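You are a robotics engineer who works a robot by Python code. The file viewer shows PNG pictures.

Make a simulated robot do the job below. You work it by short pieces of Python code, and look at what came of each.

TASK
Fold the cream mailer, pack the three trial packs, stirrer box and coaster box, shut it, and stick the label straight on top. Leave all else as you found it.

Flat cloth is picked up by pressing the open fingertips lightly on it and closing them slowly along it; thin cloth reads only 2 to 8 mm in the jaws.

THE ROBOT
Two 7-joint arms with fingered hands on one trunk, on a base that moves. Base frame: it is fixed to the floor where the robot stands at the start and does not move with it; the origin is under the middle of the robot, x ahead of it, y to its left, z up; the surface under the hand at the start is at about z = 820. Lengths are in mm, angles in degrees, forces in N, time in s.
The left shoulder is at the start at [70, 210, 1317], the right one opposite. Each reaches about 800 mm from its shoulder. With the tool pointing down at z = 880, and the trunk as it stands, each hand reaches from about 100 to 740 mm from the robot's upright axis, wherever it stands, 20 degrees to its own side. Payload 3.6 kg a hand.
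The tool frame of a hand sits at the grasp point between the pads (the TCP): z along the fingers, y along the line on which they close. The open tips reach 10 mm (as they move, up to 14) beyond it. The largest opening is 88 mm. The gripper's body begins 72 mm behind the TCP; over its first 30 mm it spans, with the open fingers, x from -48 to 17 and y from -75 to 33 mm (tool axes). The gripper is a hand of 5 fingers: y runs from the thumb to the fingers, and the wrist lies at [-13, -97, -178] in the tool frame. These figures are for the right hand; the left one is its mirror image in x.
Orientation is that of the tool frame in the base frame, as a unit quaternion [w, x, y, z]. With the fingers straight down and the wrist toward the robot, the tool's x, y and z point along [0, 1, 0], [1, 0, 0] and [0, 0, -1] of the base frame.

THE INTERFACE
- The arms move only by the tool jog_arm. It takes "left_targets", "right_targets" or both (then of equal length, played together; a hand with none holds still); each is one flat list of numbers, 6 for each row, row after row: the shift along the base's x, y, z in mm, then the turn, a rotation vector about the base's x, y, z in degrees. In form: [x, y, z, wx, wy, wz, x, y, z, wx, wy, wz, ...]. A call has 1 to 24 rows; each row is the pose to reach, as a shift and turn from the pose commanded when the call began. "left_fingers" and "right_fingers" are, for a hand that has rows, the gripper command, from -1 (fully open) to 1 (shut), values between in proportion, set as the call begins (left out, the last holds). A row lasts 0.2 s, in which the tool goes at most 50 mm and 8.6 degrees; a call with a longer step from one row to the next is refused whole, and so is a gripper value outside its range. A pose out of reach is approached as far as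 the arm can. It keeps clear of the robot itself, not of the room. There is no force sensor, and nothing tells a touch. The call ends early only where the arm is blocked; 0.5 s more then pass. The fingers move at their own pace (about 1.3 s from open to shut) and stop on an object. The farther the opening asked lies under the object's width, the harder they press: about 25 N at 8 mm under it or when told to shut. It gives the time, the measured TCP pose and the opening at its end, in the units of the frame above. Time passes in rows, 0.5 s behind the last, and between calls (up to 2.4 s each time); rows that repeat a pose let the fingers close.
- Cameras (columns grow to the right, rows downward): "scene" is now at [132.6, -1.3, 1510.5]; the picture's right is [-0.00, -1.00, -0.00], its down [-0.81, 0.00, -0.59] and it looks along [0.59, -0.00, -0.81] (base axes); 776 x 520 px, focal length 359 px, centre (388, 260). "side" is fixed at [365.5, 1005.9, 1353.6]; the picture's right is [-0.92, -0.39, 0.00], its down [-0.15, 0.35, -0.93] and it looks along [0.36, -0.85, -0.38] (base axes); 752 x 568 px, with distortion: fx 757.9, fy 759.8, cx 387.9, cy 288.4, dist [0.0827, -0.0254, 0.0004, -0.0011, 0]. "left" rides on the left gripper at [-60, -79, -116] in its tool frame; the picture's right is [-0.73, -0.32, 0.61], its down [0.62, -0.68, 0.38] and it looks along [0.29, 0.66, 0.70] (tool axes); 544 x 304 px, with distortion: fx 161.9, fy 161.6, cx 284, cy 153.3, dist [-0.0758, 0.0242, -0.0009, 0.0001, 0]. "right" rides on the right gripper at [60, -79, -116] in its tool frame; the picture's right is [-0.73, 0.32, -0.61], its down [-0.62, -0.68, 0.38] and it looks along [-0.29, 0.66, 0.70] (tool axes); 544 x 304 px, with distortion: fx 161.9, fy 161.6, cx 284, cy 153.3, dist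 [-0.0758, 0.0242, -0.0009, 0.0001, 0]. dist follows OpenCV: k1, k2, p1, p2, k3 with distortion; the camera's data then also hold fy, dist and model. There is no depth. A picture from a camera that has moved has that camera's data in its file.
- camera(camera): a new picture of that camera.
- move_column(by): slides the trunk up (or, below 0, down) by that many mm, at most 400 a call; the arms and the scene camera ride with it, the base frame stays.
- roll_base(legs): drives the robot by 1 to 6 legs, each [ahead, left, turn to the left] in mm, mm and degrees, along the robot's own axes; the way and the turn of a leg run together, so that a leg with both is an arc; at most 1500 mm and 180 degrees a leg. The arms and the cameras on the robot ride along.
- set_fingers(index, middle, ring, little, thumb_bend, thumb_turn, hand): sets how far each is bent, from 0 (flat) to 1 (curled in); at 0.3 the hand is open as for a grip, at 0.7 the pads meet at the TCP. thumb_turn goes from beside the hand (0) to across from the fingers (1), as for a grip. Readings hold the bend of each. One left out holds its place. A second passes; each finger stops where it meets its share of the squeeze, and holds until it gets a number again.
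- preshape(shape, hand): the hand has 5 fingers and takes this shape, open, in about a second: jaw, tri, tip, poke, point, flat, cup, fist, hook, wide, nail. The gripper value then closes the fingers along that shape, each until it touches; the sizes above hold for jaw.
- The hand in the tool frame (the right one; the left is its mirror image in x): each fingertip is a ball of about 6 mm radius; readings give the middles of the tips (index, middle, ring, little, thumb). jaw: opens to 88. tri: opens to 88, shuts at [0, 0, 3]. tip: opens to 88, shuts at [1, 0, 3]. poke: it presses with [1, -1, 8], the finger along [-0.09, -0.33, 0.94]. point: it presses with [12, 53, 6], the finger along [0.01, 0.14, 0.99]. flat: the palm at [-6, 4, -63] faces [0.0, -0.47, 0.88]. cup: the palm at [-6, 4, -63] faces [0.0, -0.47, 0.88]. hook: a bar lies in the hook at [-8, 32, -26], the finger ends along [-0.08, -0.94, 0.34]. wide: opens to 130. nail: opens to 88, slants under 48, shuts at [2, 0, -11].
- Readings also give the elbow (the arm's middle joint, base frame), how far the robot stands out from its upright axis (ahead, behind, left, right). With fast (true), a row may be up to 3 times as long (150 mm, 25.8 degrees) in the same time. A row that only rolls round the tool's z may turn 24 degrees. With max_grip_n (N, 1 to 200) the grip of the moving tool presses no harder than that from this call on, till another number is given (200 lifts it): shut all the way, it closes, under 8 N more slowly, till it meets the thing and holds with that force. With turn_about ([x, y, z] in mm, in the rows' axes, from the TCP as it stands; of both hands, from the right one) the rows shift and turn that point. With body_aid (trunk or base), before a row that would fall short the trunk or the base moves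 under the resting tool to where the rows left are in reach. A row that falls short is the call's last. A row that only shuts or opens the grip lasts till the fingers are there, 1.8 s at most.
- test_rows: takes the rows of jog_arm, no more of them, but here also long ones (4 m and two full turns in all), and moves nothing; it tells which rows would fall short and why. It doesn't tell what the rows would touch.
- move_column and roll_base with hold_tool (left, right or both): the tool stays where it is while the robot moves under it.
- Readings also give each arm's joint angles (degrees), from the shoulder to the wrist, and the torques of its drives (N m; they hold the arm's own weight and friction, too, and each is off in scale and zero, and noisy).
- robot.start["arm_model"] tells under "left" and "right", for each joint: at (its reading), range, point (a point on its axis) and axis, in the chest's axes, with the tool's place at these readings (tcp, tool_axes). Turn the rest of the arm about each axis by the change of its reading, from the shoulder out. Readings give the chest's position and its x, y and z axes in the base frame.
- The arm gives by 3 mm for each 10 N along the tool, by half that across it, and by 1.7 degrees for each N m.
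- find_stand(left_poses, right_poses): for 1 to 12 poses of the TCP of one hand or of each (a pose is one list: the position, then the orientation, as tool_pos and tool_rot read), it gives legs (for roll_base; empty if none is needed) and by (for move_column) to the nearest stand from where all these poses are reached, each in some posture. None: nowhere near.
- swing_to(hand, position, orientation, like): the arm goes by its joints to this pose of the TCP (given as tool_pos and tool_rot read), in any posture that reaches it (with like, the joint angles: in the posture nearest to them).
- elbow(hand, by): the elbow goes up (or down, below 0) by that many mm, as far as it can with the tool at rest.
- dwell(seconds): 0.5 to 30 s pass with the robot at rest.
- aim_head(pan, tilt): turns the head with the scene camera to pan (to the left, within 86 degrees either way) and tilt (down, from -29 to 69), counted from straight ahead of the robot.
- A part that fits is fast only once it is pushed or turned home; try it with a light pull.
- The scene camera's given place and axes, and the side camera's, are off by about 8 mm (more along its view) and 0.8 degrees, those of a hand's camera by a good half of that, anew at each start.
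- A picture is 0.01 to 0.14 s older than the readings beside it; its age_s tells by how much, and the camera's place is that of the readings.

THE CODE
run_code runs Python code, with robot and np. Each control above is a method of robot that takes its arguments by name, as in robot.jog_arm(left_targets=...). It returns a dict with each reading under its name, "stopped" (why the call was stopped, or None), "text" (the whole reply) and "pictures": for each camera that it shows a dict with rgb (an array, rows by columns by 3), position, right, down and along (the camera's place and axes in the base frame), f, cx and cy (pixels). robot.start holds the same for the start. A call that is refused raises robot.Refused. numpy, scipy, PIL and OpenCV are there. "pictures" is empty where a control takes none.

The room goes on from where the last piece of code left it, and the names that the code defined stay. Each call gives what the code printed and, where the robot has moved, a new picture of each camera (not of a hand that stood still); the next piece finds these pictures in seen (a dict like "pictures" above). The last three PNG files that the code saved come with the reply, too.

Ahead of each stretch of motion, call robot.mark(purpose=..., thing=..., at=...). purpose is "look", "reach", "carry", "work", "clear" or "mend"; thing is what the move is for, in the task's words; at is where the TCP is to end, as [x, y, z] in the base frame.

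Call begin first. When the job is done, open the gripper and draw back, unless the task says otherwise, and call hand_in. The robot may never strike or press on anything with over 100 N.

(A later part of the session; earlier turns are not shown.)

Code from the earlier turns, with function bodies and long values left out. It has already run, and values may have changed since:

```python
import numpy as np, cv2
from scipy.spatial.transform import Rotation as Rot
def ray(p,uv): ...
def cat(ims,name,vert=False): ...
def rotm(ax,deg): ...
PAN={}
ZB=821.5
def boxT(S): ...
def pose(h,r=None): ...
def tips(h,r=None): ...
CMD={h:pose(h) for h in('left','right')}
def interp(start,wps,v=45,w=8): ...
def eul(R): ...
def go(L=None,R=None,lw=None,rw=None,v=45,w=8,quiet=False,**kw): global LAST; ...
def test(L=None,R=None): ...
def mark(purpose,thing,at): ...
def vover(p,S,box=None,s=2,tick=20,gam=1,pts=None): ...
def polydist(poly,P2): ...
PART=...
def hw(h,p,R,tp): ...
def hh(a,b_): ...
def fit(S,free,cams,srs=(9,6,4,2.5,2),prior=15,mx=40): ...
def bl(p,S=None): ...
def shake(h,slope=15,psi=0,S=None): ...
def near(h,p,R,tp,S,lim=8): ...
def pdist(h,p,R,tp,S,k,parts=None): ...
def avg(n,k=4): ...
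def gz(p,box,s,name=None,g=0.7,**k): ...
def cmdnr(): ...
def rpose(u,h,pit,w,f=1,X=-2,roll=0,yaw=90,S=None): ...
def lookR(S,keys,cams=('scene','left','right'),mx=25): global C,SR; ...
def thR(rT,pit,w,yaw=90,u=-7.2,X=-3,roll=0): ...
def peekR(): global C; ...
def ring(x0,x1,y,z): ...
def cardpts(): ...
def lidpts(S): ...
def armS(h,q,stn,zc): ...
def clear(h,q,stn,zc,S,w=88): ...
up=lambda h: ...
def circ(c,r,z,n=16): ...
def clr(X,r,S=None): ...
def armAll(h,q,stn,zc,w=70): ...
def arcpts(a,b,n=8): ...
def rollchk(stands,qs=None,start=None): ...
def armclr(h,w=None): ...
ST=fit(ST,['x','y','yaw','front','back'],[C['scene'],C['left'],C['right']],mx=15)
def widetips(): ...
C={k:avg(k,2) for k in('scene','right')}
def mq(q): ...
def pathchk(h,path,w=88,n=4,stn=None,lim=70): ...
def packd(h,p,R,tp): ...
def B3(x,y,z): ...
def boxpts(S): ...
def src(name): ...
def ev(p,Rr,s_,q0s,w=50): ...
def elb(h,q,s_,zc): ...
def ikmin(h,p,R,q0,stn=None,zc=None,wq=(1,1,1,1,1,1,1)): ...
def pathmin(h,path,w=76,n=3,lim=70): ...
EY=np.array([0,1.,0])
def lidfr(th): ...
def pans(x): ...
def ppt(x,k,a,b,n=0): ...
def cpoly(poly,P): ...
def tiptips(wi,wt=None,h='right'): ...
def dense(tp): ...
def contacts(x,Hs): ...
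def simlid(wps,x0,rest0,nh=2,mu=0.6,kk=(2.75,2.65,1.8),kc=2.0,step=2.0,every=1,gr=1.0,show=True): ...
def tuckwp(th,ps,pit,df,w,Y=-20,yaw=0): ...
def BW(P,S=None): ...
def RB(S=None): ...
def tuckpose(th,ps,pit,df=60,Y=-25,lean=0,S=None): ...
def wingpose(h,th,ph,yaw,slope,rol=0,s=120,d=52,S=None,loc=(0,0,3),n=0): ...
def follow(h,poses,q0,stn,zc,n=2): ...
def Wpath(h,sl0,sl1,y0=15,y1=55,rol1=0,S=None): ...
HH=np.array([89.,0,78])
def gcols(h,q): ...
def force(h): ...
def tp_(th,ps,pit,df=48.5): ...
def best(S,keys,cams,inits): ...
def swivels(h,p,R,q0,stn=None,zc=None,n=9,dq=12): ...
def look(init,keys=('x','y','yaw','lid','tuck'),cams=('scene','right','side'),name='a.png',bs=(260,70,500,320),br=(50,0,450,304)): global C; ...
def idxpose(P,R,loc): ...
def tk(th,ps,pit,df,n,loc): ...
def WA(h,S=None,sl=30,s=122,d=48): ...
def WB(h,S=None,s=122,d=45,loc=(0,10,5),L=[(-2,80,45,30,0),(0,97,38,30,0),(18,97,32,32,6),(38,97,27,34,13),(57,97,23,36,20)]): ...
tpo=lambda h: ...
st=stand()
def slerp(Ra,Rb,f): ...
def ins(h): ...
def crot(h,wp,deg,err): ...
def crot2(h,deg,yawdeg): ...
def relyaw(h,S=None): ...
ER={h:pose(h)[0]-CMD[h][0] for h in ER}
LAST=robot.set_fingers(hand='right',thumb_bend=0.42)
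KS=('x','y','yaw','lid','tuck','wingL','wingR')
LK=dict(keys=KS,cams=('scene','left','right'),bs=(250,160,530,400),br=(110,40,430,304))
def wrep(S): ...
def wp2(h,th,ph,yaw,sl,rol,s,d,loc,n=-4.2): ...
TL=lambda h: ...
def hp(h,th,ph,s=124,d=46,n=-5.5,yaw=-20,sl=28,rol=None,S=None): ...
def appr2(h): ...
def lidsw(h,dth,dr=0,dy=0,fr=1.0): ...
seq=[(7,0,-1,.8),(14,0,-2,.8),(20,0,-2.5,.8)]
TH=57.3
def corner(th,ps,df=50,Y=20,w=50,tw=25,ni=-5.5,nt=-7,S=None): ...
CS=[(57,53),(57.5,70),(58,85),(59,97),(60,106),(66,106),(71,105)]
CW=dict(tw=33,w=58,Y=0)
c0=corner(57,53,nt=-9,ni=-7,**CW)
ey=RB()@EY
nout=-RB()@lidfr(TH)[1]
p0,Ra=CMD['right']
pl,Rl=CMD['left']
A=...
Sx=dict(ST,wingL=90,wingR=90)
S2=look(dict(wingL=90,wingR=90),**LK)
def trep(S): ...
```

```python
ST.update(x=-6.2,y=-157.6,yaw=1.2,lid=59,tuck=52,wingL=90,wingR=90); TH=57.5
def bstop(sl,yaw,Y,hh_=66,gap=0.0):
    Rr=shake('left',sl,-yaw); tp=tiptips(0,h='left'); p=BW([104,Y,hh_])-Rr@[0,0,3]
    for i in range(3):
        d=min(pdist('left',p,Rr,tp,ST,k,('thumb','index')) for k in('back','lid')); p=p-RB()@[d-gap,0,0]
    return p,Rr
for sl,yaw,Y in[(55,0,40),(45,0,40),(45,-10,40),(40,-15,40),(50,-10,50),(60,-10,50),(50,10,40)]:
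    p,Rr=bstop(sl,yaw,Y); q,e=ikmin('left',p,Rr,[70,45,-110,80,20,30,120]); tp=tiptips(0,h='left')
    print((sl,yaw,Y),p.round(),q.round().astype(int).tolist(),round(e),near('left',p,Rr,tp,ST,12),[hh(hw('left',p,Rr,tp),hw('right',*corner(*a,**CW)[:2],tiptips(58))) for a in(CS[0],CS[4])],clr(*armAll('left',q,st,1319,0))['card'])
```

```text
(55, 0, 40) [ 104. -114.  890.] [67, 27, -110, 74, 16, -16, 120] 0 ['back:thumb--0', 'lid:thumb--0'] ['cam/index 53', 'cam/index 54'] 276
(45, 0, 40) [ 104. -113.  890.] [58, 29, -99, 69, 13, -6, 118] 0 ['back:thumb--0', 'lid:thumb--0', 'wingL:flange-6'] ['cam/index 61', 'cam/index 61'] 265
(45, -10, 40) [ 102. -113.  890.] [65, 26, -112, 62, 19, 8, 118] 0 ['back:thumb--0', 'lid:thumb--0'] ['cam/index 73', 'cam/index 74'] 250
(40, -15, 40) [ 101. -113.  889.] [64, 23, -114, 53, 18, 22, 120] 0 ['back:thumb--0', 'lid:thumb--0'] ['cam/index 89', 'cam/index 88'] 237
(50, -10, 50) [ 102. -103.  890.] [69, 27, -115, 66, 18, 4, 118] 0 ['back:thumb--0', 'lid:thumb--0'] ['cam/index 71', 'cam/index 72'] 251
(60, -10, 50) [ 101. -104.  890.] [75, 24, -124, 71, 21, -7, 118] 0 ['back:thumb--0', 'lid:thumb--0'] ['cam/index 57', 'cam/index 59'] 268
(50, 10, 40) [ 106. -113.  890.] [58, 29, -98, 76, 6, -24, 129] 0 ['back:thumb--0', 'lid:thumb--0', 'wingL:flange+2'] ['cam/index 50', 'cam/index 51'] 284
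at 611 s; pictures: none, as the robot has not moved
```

```python
BS=bstop(43,-14,28,66,0.5); pl,Rl=CMD['left']; ex=RB()@[1,0,0]
A1=[(pl+ey*36+nout*5,Rl,16)]
A2=[(pl+ey*45+[45,0,20],slerp(Rl,BS[1],.4),30),(BS[0]+ey*50+ex*14+[0,0,32],slerp(Rl,BS[1],.9),30),(BS[0]+ex*8,BS[1],22),(*BS,4)]
print([near('left',p,Rr,tiptips(42 if i<5 else 15 if i<8 else 0,h='left'),ST,8) for i,(p,Rr) in enumerate(interp(CMD['left'],A1+A2,30,8))])
mark('reach','cream mailer back wall',BS[0])
go(L=A1); go(L=A2,lw=0)
S2=look({},**dict(LK,keys=('x','y','yaw','lid','tuck'))); trep(S2); print(near('left',*pose('left'),LAST['left_fingertips'],S2,10))
cat([vover(C['left'],S2,(180,70,480,304),3,gam=.6),vover(C['right'],S2,(70,70,370,304),3,gam=.6)],'b.png')
```

```text
[['lid:index-0', 'wingL:index-0'], [], [], [], [], [], [], [], [], [], [], [], [], [], ['back:thumb-4', 'lid:thumb-4'], ['back:thumb-0', 'lid:thumb-0']]
left p [-17.1   2.5 947.4] ypr [-60.6  56.1 -21.7] err [1.4 0.  1.9] [ 0.2  0.3 -0.1] w 42.1 q [33, 54, -78, 81, 23, 48, 49]
left p [ 102.7 -126.5  890.3] ypr [-12.6  -0.1 -47.1] err [ 0.5 -1.3  0.8] [-0.1  0.1  0.1] w 0.2 q [67, 23, -116, 58, 23, 15, 116]
{'x': -5.9, 'y': -155.6, 'yaw': 2.1, 'lid': 61.0, 'tuck': 46.2}
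thumb df,Y,n [ 45.7  -0.6 -10.7] index s,Y,n [162.9  37.5 -14.2] [-0.4 -0.4 -0.3] [ 0.9  0.2 -1.5]
['back:index--4', 'lid:index--4']
at 617 s; pictures: scene, left, side, b.png
```

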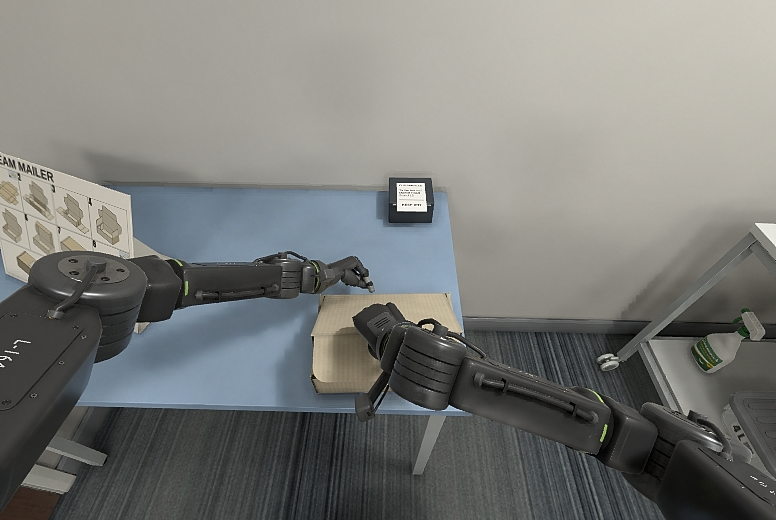

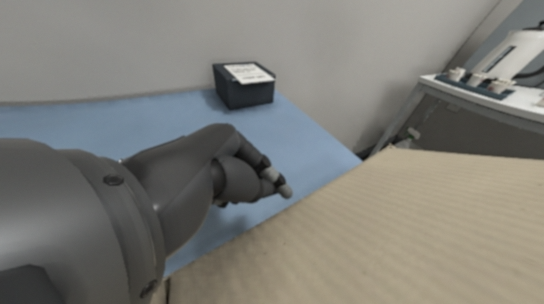

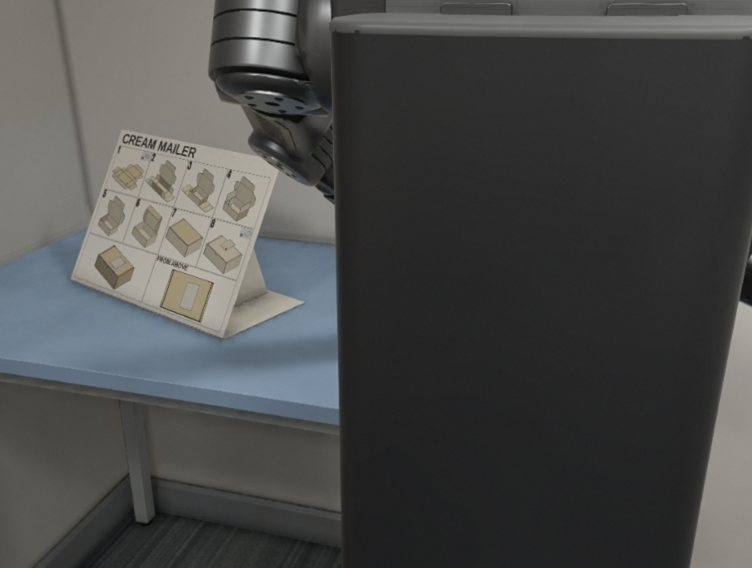

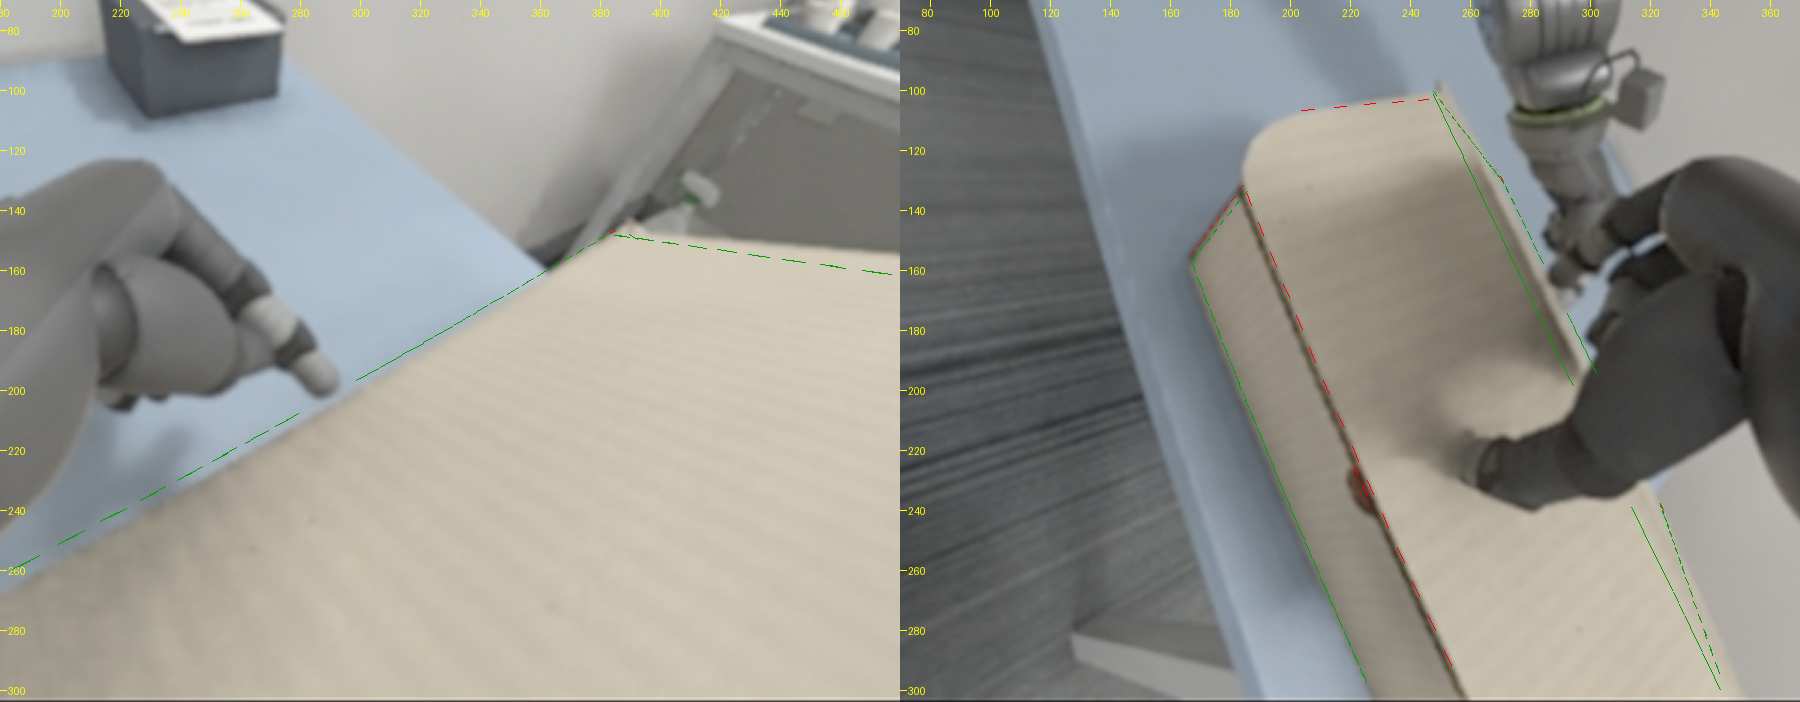

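```python
print(LAST['left_fingertips'],np.round([bl(t) for t in tips('left')[[0,4]]],1))
S3=fit(dict(ST,lid=57,tuck=52,x=-7,yaw=2),['x','y','yaw','lid'],list(C.values()),srs=(4,2.5,2)); print({k:S3[k] for k in KS})
ST.update(x=-6.5,y=-156.5,yaw=1.9)
CW=dict(tw=33,w=59,Y=0)
mark('work','cream mailer tuck flap',corner(71,105,**CW)[0])
P=[corner(*a,**CW)[:2] for a in[(57,56),(57,70),(57.5,84),(58,96)]]
go(R=P,v=6,w=5)
S2=look(dict(lid=59,tuck=92),**dict(LK,keys=('x','y','yaw','lid','tuck'))); trep(S2); print(LAST['right_fingertips'][0],LAST['right_fingertips'][4],LAST['left_fingertips'][0])
cat([vover(C['left'],S2,(180,70,544,304),2.6,gam=.6),vover(C['right'],S2,(70,50,370,304),3,gam=.6)],'b.png')
```

```text
[[-5.2, -18.0, -6.7], [8.0, 2.4, -44.4], [21.4, -3.5, -55.5], [30.9, -4.5, -59.5], [2.8, 12.9, -5.4]] [[ 92.4  34.4 898.7]
 [123.4  31.4 891.9]]
{'x': -9.2, 'y': -158.0, 'yaw': 2.1, 'lid': 57.9, 'tuck': 52, 'wingL': 90, 'wingR': 90}
right p [ -67.1 -137.   967.5] ypr [ 29.5  31.8 -19.1] err [-0.9  1.8  0.6] [-0.2  0.4 -0. ] w 58.2 q [20, 29, -74, 121, -36, -61, 50]
{'x': -5.6, 'y': -155.1, 'yaw': 5.0, 'lid': 60.4, 'tuck': 84.6}
thumb df,Y,n [49.3  5.6 -0.4] index s,Y,n [147.9  41.   -7.9] [ 3.6  1.8 -2.9] [-1.4 -0.6 -0.4]
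[0.0, 34.9, 2.8] [1.2, -36.7, 2.5] [-5.4, -18.4, -7.6]
at 620 s; pictures: scene, right, side, b.png
```

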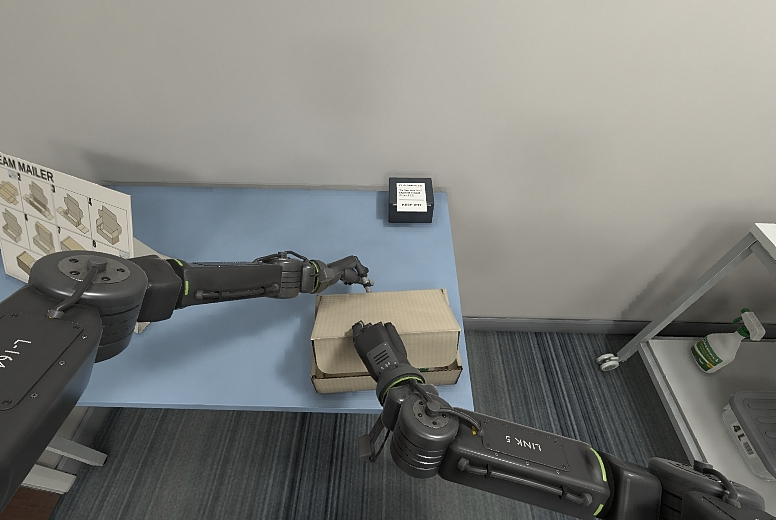

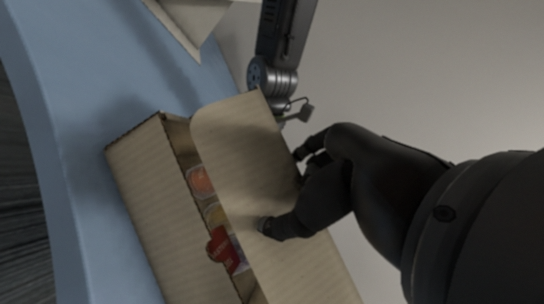

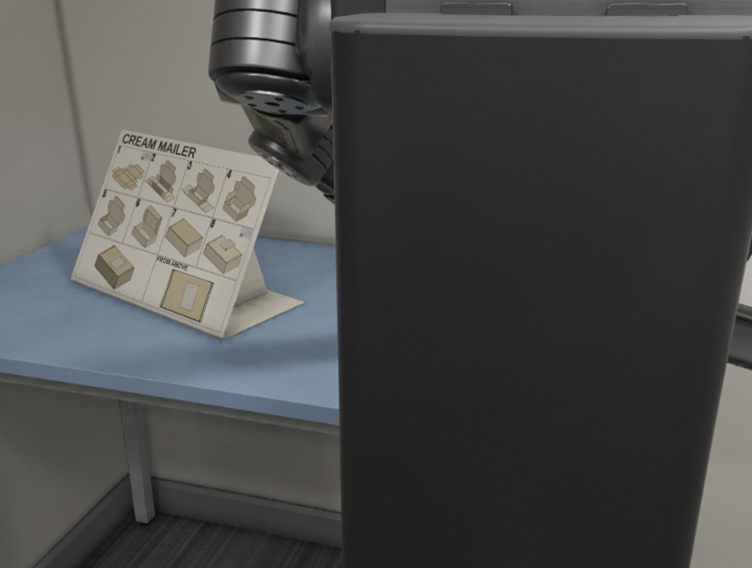

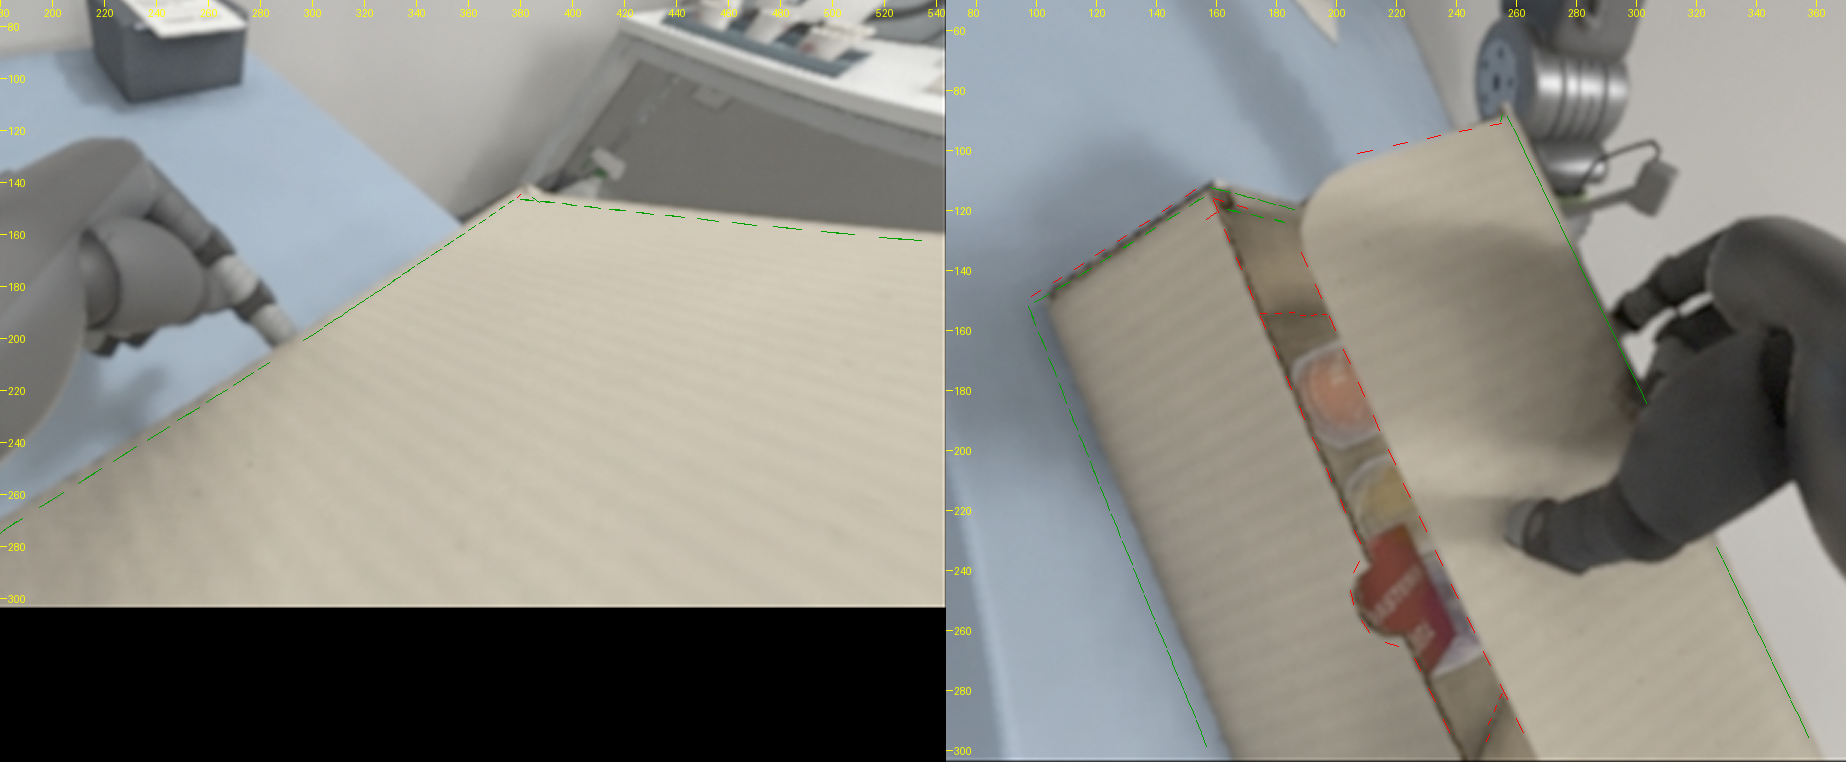

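```python
ST.update(x=-5.6,y=-155.1,yaw=5.0,lid=59,tuck=90); ey=RB()@EY; ex=RB()@[1,0,0]
pl,Rl=CMD['left']; tg=pl-ey*26+[0,0,-10]+ex*0.5
print(near('left',tg,Rl,LAST['left_fingertips'],ST,12))
go(L=[(tg,Rl,8)])
S2=look({},**dict(LK,keys=('x','y','yaw','lid','tuck','tilt','front'))); trep(S2); print(np.round([bl(t,S2) for t in tips('left')[[0,4]]],1))
cat([vover(C['left'],S2,(180,70,544,304),2.6,gam=.6),vover(C['right'],S2,(70,50,370,304),3,gam=.6)],'b.png'); vover(C['scene'],S2,(290,260,490,410),6).save('c.png')
```

```text
['back:index--3', 'lid:index+4', 'wingL:flange+11']
left p [ 105.1 -150.3  880.5] ypr [-12.8  -0.  -47. ] err [0.1 0.8 1. ] [0. 0. 0.] w 0.2 q [66, 18, -116, 53, 24, 15, 117]
{'x': -4.4, 'y': -154.3, 'yaw': 4.1, 'lid': 59.5, 'tuck': 85.3, 'tilt': -1.5, 'front': 91.8}
thumb df,Y,n [48.7  6.1  1. ] index s,Y,n [146.5  40.9  -6.9] [ 1.5  0.6 -2.9] [ 0.2 -2.7 -2.6]
[[ 91.3   3.4 890.5]
 [123.2  -2.6 880.1]]
at 624 s; pictures: scene, left, side, b.png, c.png
```

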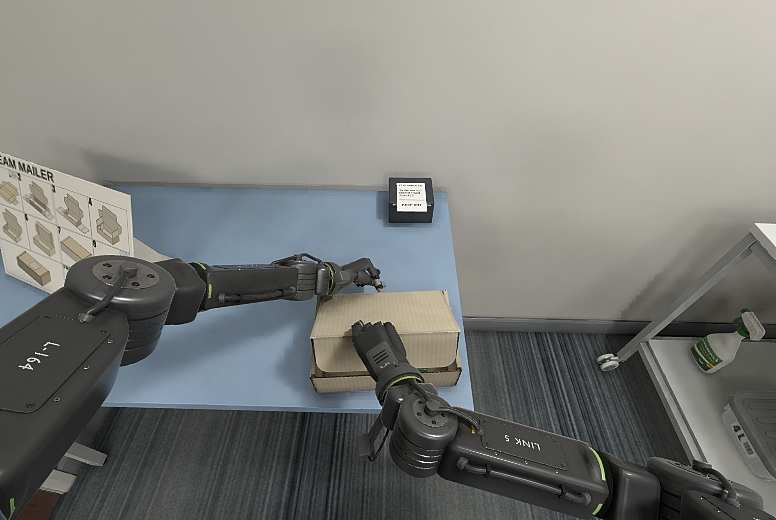

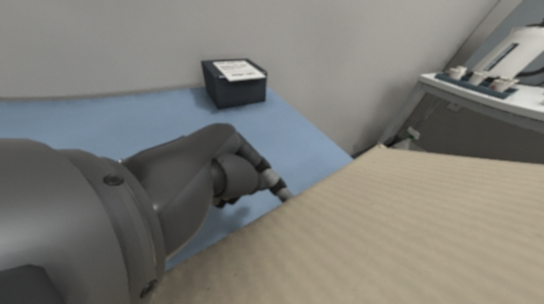

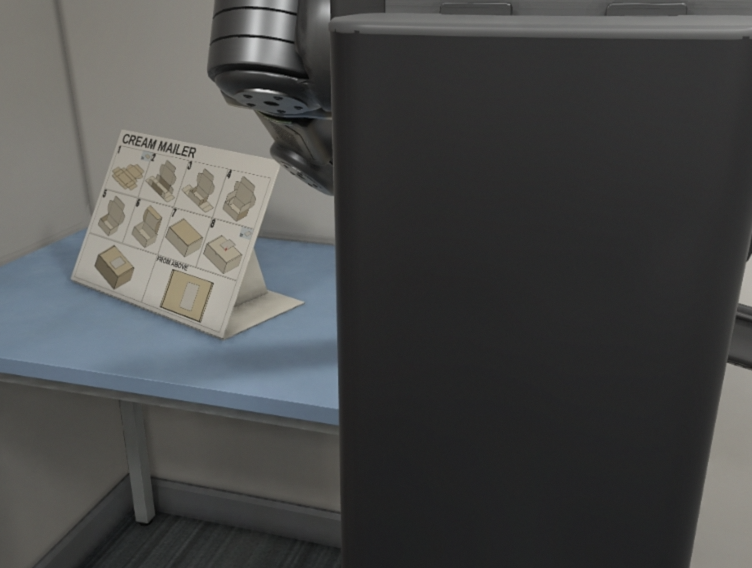

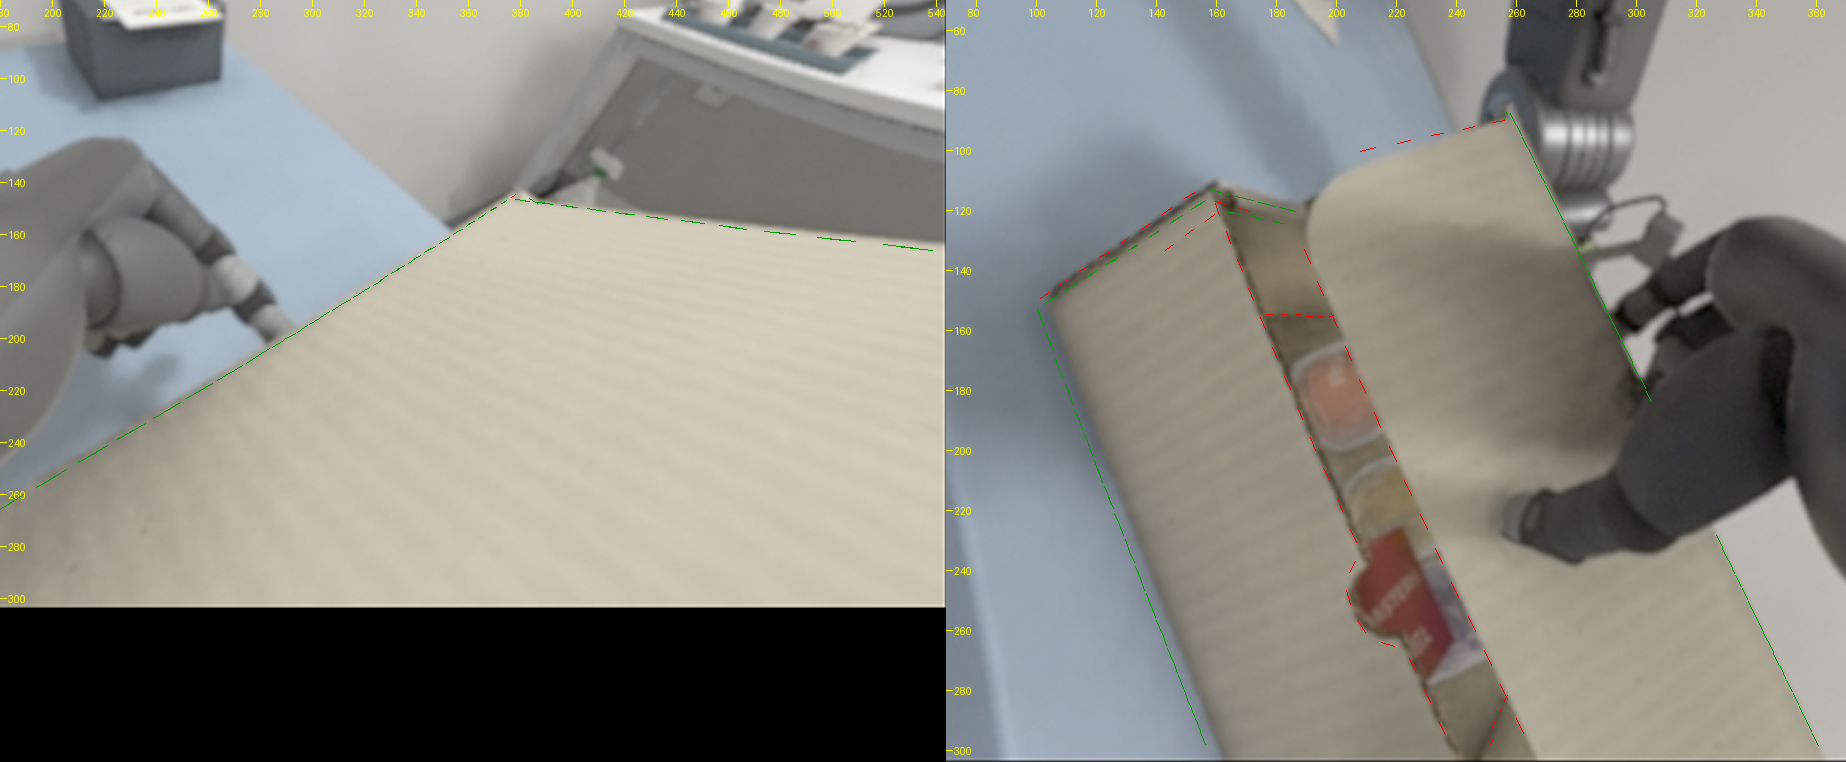

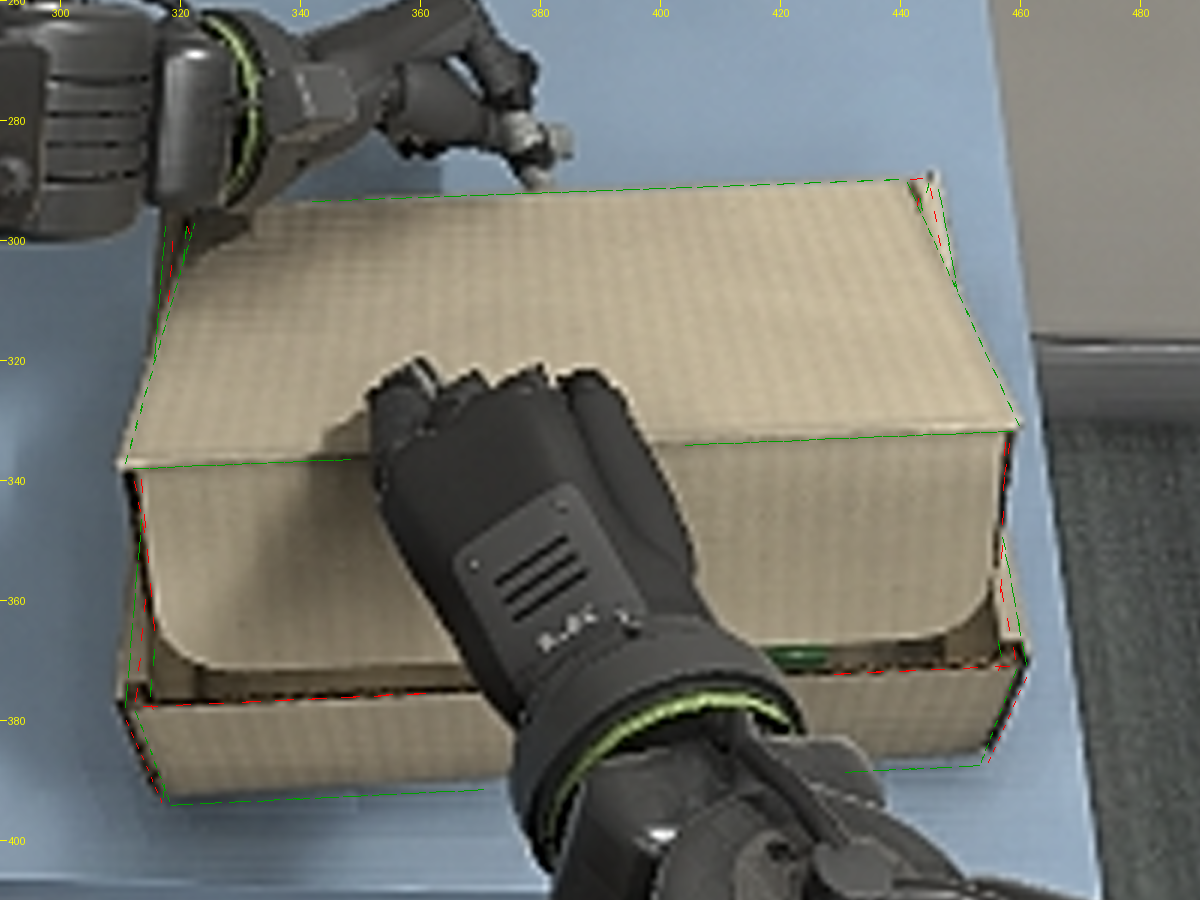

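```python
def edgeXh(obs,S):
    # obs: [(cam,(u,v))]: points of a line that runs along the box's Y
    A=[];b=[]
    for p,uv in obs:
        o=RB(S).T@(p['position']-[S['x'],S['y'],ZB]); d=RB(S).T@np.ravel(ray(p,np.array([uv],float))); n=np.array([d[2],-d[0]]); n/=np.linalg.norm(n)
        A.append(n); b.append(n@o[[0,2]])
    x=np.linalg.lstsq(np.array(A),np.array(b),rcond=None)[0]; return x.round(1),(np.array(A)@x-b).round(1)
print(C['scene'].keys())
Sq=dict(ST,x=-4.6,y=-154.5,yaw=4.1)
sc,rc=C['scene'],C['right']
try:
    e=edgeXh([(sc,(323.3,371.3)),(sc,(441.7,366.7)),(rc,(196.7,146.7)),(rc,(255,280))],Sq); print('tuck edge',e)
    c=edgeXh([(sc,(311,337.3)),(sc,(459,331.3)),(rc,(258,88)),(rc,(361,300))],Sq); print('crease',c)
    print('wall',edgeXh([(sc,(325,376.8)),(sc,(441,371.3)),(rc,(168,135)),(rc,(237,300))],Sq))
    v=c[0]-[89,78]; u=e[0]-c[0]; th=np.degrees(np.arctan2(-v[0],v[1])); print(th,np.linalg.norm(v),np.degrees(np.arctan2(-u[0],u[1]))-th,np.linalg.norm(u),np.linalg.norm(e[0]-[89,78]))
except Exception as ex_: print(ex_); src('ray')
```

```text
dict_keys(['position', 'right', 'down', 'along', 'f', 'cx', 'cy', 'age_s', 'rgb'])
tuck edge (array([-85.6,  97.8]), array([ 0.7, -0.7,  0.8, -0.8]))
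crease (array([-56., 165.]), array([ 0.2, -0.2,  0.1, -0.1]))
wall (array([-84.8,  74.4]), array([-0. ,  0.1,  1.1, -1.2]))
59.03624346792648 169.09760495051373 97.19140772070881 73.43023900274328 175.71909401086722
at 624 s; pictures: none, as the robot has not moved
```

```python
ST.update(x=-4.6,y=-154.5,yaw=4.1,lid=60.5,tuck=96.5)
trep(ST)
CW=dict(tw=33,w=59,Y=6,df=49)
pm,Rm,_=corner(59,96.5,**CW); off=CMD['right'][0]-pm; print(off.round(1),np.degrees(Rot.from_matrix(CMD['right'][1]@Rm.T).as_rotvec()).round(1))
def cw(th,ps,ni=-5.5):
    p,Rr,_=corner(th,ps,ni=ni,**CW); return p+off,Rr
go(R=[cw(59.5,102),cw(60.5,107),cw(63,107)],v=4,w=4)
S2=look(dict(lid=64,tuck=105),**dict(LK,keys=('x','y','yaw','lid','tuck'))); trep(S2); print(np.round([bl(t,S2) for t in tips('left')[[0]]],1))
cat([vover(C['right'],S2,(70,50,370,304),3.4,gam=.6),vover(C['scene'],S2,(290,260,490,410),5.5)],'b.png')
```

```text
thumb df,Y,n [ 48.2   6.3 -10.8] index s,Y,n [149.3  41.   -6.7] [ 1.5  0.6 -2.9] [ 0.2 -2.7 -2.6]
[-1.3 -5.7  2.9] [ 0.1 -1.5 -2.2]
right p [ -65.1 -138.1  954.9] ypr [ 31.   33.3 -19.5] err [-3.5  0.4  2.6] [ 0.1  0.1 -0.1] w 58.4 q [20, 30, -75, 117, -38, -56, 53]
{'x': -3.3, 'y': -155.9, 'yaw': 4.5, 'lid': 64.8, 'tuck': 94.7}
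thumb df,Y,n [47.   5.6 -5.4] index s,Y,n [143.   41.3  -7.9] [ 7.3  0.4 -6. ] [-3.9 -0.9 -2.7]
[[ 93.3   1.2 889.1]]
at 629 s; pictures: scene, right, side
```

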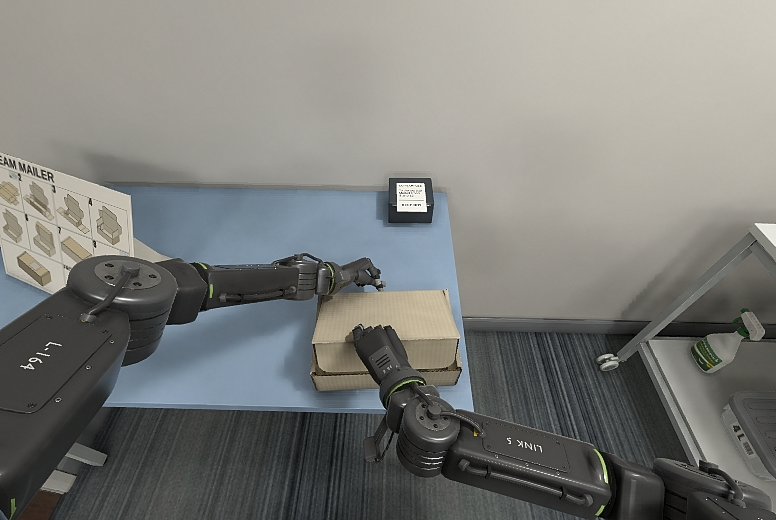

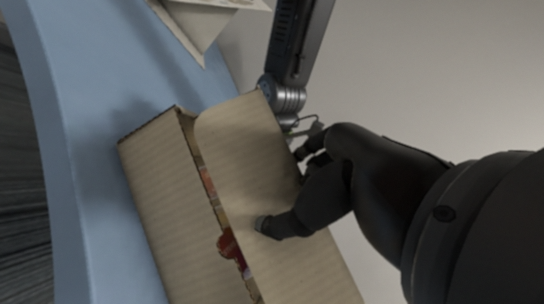

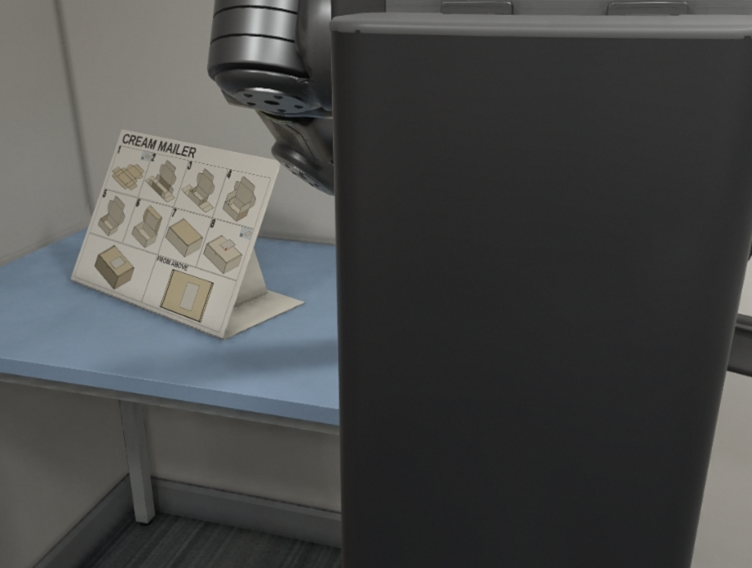

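```python
sc,rc=C['scene'],C['right']
a=gz(rc,(100,70,330,304),4.2,g=.55); b=gz(sc,(295,265,475,400),6,g=.8); cat([a,b],'c.png')
print(LAST['right_fingertips'],LAST['left_fingertips'][0]); print(near('right',*pose('right'),LAST['right_fingertips'],S2,6))
X,rad=hw('right',*pose('right'),LAST['right_fingertips']); 
for k in('lid','tuck'):
    Rk,t=boxT(S2)[k]; Y=(X-t)@Rk; d=np.hypot(polydist(PAN[k],Y[:,:2]),Y[:,2])-rad-1.5
    print(k,{n:round(d[[q==n for q in PART]].min(),1) for n in('index','middle','ring','little','thumb')})
```

```text
[[0.0, 34.9, 2.8], [-8.0, -3.1, -39.5], [-20.5, -5.6, -46.6], [-31.1, -7.1, -52.0], [2.7, -35.9, 2.5]] [-4.9, -17.6, -7.1]
['lid:index-0', 'tuck:thumb--3']
lid {'index': np.float64(0.4), 'middle': np.float64(11.5), 'ring': np.float64(16.7), 'little': np.float64(24.4), 'thumb': np.float64(34.8)}
tuck {'index': np.float64(13.3), 'middle': np.float64(11.5), 'ring': np.float64(16.7), 'little': np.float64(24.4), 'thumb': np.float64(-3.1)}
at 629 s; pictures: none, as the robot has not moved
```

```python
a=gz(rc,(100,70,330,304),4.2,g=.55); b=gz(sc,(295,265,475,400),6,g=.8); cat([a,b],'z1.png'); import os; print(os.getcwd(), os.path.getmtime('z1.png')); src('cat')
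```

```text
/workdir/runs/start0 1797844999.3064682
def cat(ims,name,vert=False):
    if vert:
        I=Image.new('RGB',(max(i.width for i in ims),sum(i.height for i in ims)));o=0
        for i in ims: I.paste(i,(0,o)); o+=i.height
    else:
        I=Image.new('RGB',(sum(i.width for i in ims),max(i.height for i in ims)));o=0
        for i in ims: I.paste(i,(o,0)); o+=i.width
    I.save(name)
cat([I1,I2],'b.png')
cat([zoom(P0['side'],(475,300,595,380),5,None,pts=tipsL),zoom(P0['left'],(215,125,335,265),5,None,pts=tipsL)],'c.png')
at 629 s; pictures: none, as the robot has not moved
```

View /workdir/runs/start0/z1.png

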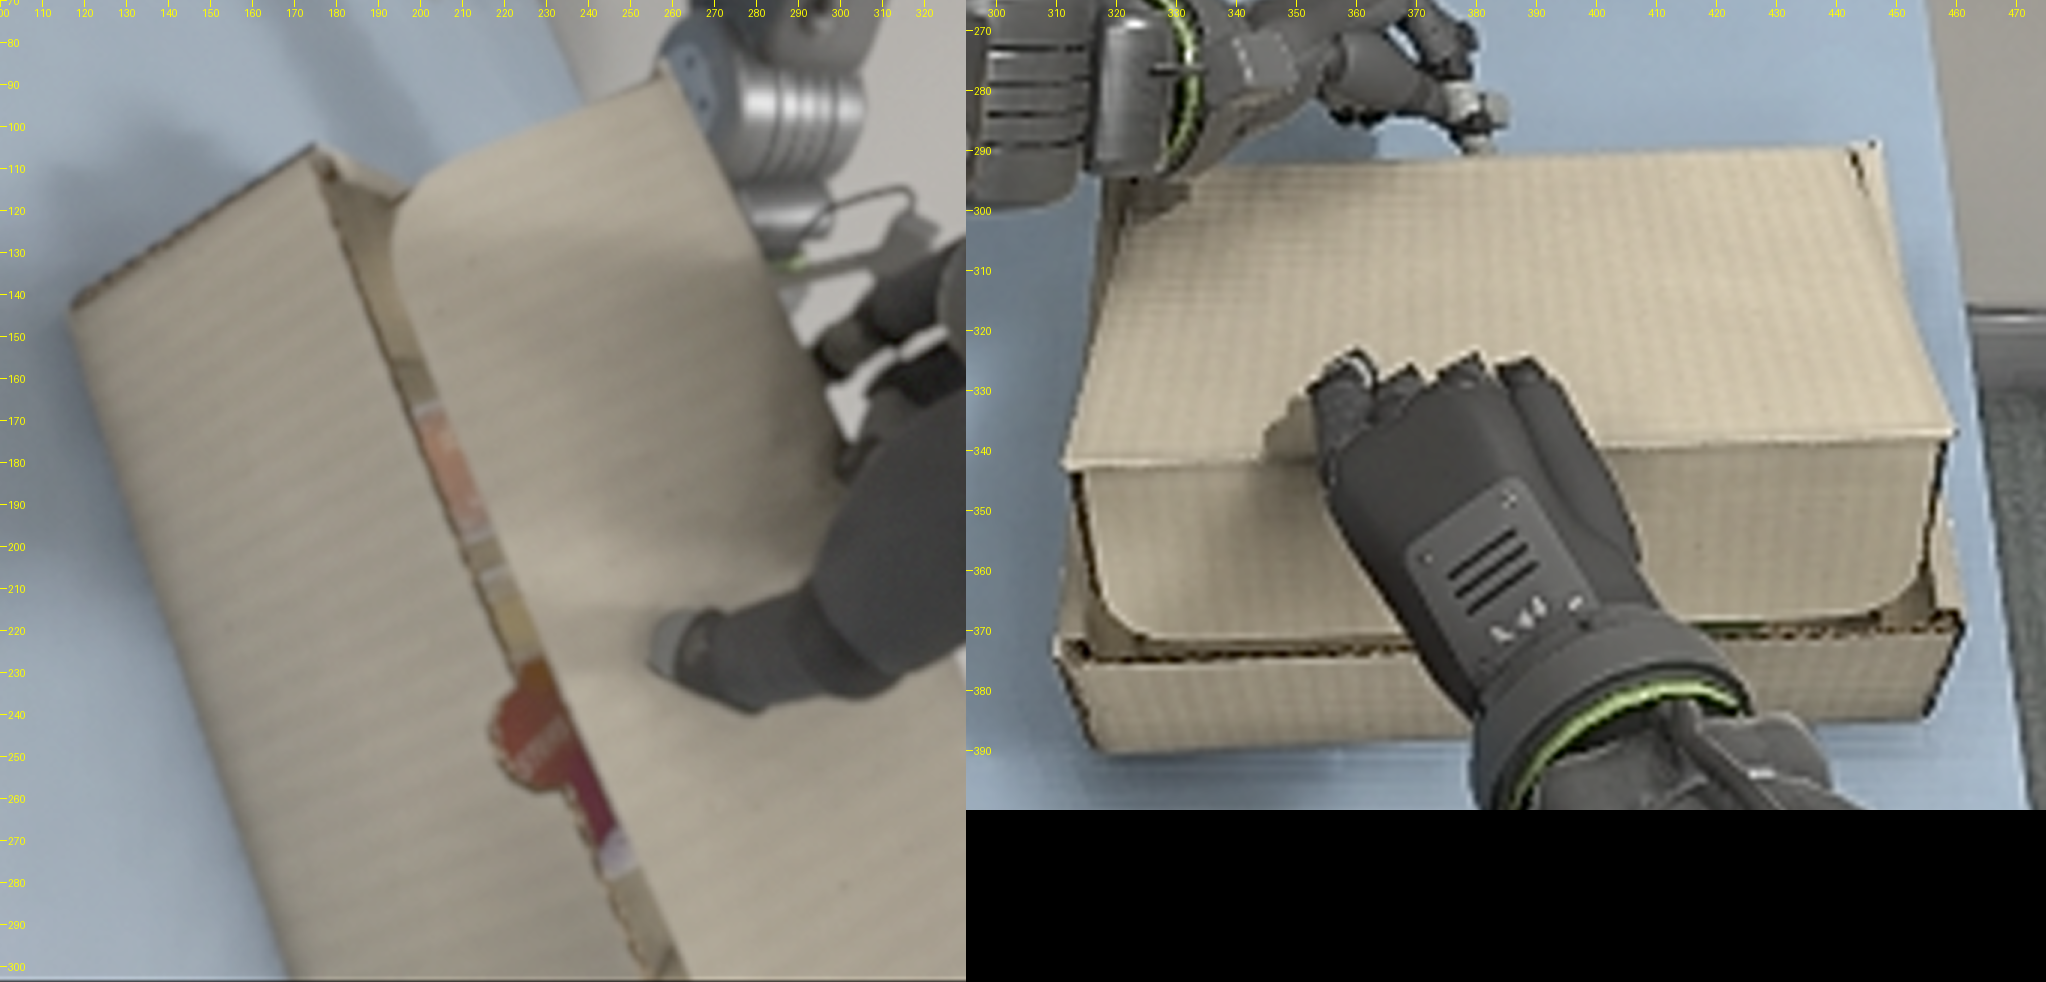

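```python
Sq=dict(ST,x=-3.3,y=-155.9,yaw=4.2)
def tri3(E,Cr,Wl,Sq):
    e=edgeXh(E,Sq); c=edgeXh(Cr,Sq); w=edgeXh(Wl,Sq); print('edge',e,'crease',c,'wall',w)
    v=c[0]-[89,78]; u=e[0]-c[0]; th=np.degrees(np.arctan2(-v[0],v[1])); print('th',th.round(1),np.linalg.norm(v).round(1),'psi',(np.degrees(np.arctan2(-u[0],u[1]))-th).round(1),np.linalg.norm(u).round(1),'R',np.linalg.norm(e[0]-[89,78]).round(1))
tri3([(sc,(328,371.7)),(sc,(440,367.7)),(rc,(200,145)),(rc,(264,302))],[(sc,(311.5,342.5)),(sc,(459,337)),(rc,(259,89)),(rc,(299,175))],[(sc,(328,374.7)),(sc,(440,370.3)),(rc,(184,136)),(rc,(255,302))],Sq)
print(edgeXh([(sc,(318,390.3)),(sc,(454,384.3)),(rc,(117,146)),(rc,(169,302))],Sq))
print(np.round([bl(t,Sq) for t in tips('right')[[0,4]]],1))
```

```text
edge (array([-82.5,  84.7]), array([ 1.2, -1.2,  1.6, -1.7])) crease (array([-60.1, 152.2]), array([ 0.9, -0.9,  0.9, -0.9])) wall (array([-84. ,  76.5]), array([ 0.9, -0.9, -0.1,  0.1]))
th 63.5 166.5 psi 98.1 71.1 R 171.6
(array([-80.6,  -3. ]), array([ 0.8, -0.8,  1. , -1.1]))
[[-35.4  41.2 970.8]
 [-83.7   5.1 933.4]]
at 629 s; pictures: none, as the robot has not moved
```

```python
ST.update(x=-3.3,y=-155.9,yaw=4.2,lid=65,tuck=98); ex=RB()@[1,0,0]
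p0,Ra=CMD['right']; es=RB()@lidfr(63.5)[0]
go(R=[(p0+ex*5+[0,0,-1.6],Ra,3)]); print(force('right')[0],force('left')[0])
sc,rc=avg('scene',3),avg('right',3)
a=gz(rc,(100,70,330,304),3.9,g=.55); b=gz(sc,(295,265,475,400),6,g=.8); cat([a,b],'c.png')
```

```text
right p [ -60.9 -136.6  952.9] ypr [ 31.1  33.6 -19.4] err [-4.4  1.6  2.2] [ 0.4 -0.1 -0. ] w 56.9 q [20, 30, -75, 117, -38, -56, 53]
[12.8  2.  -8. ] [-7.9 -0.8 -1.7]
at 633 s; pictures: scene, side, c.png
```

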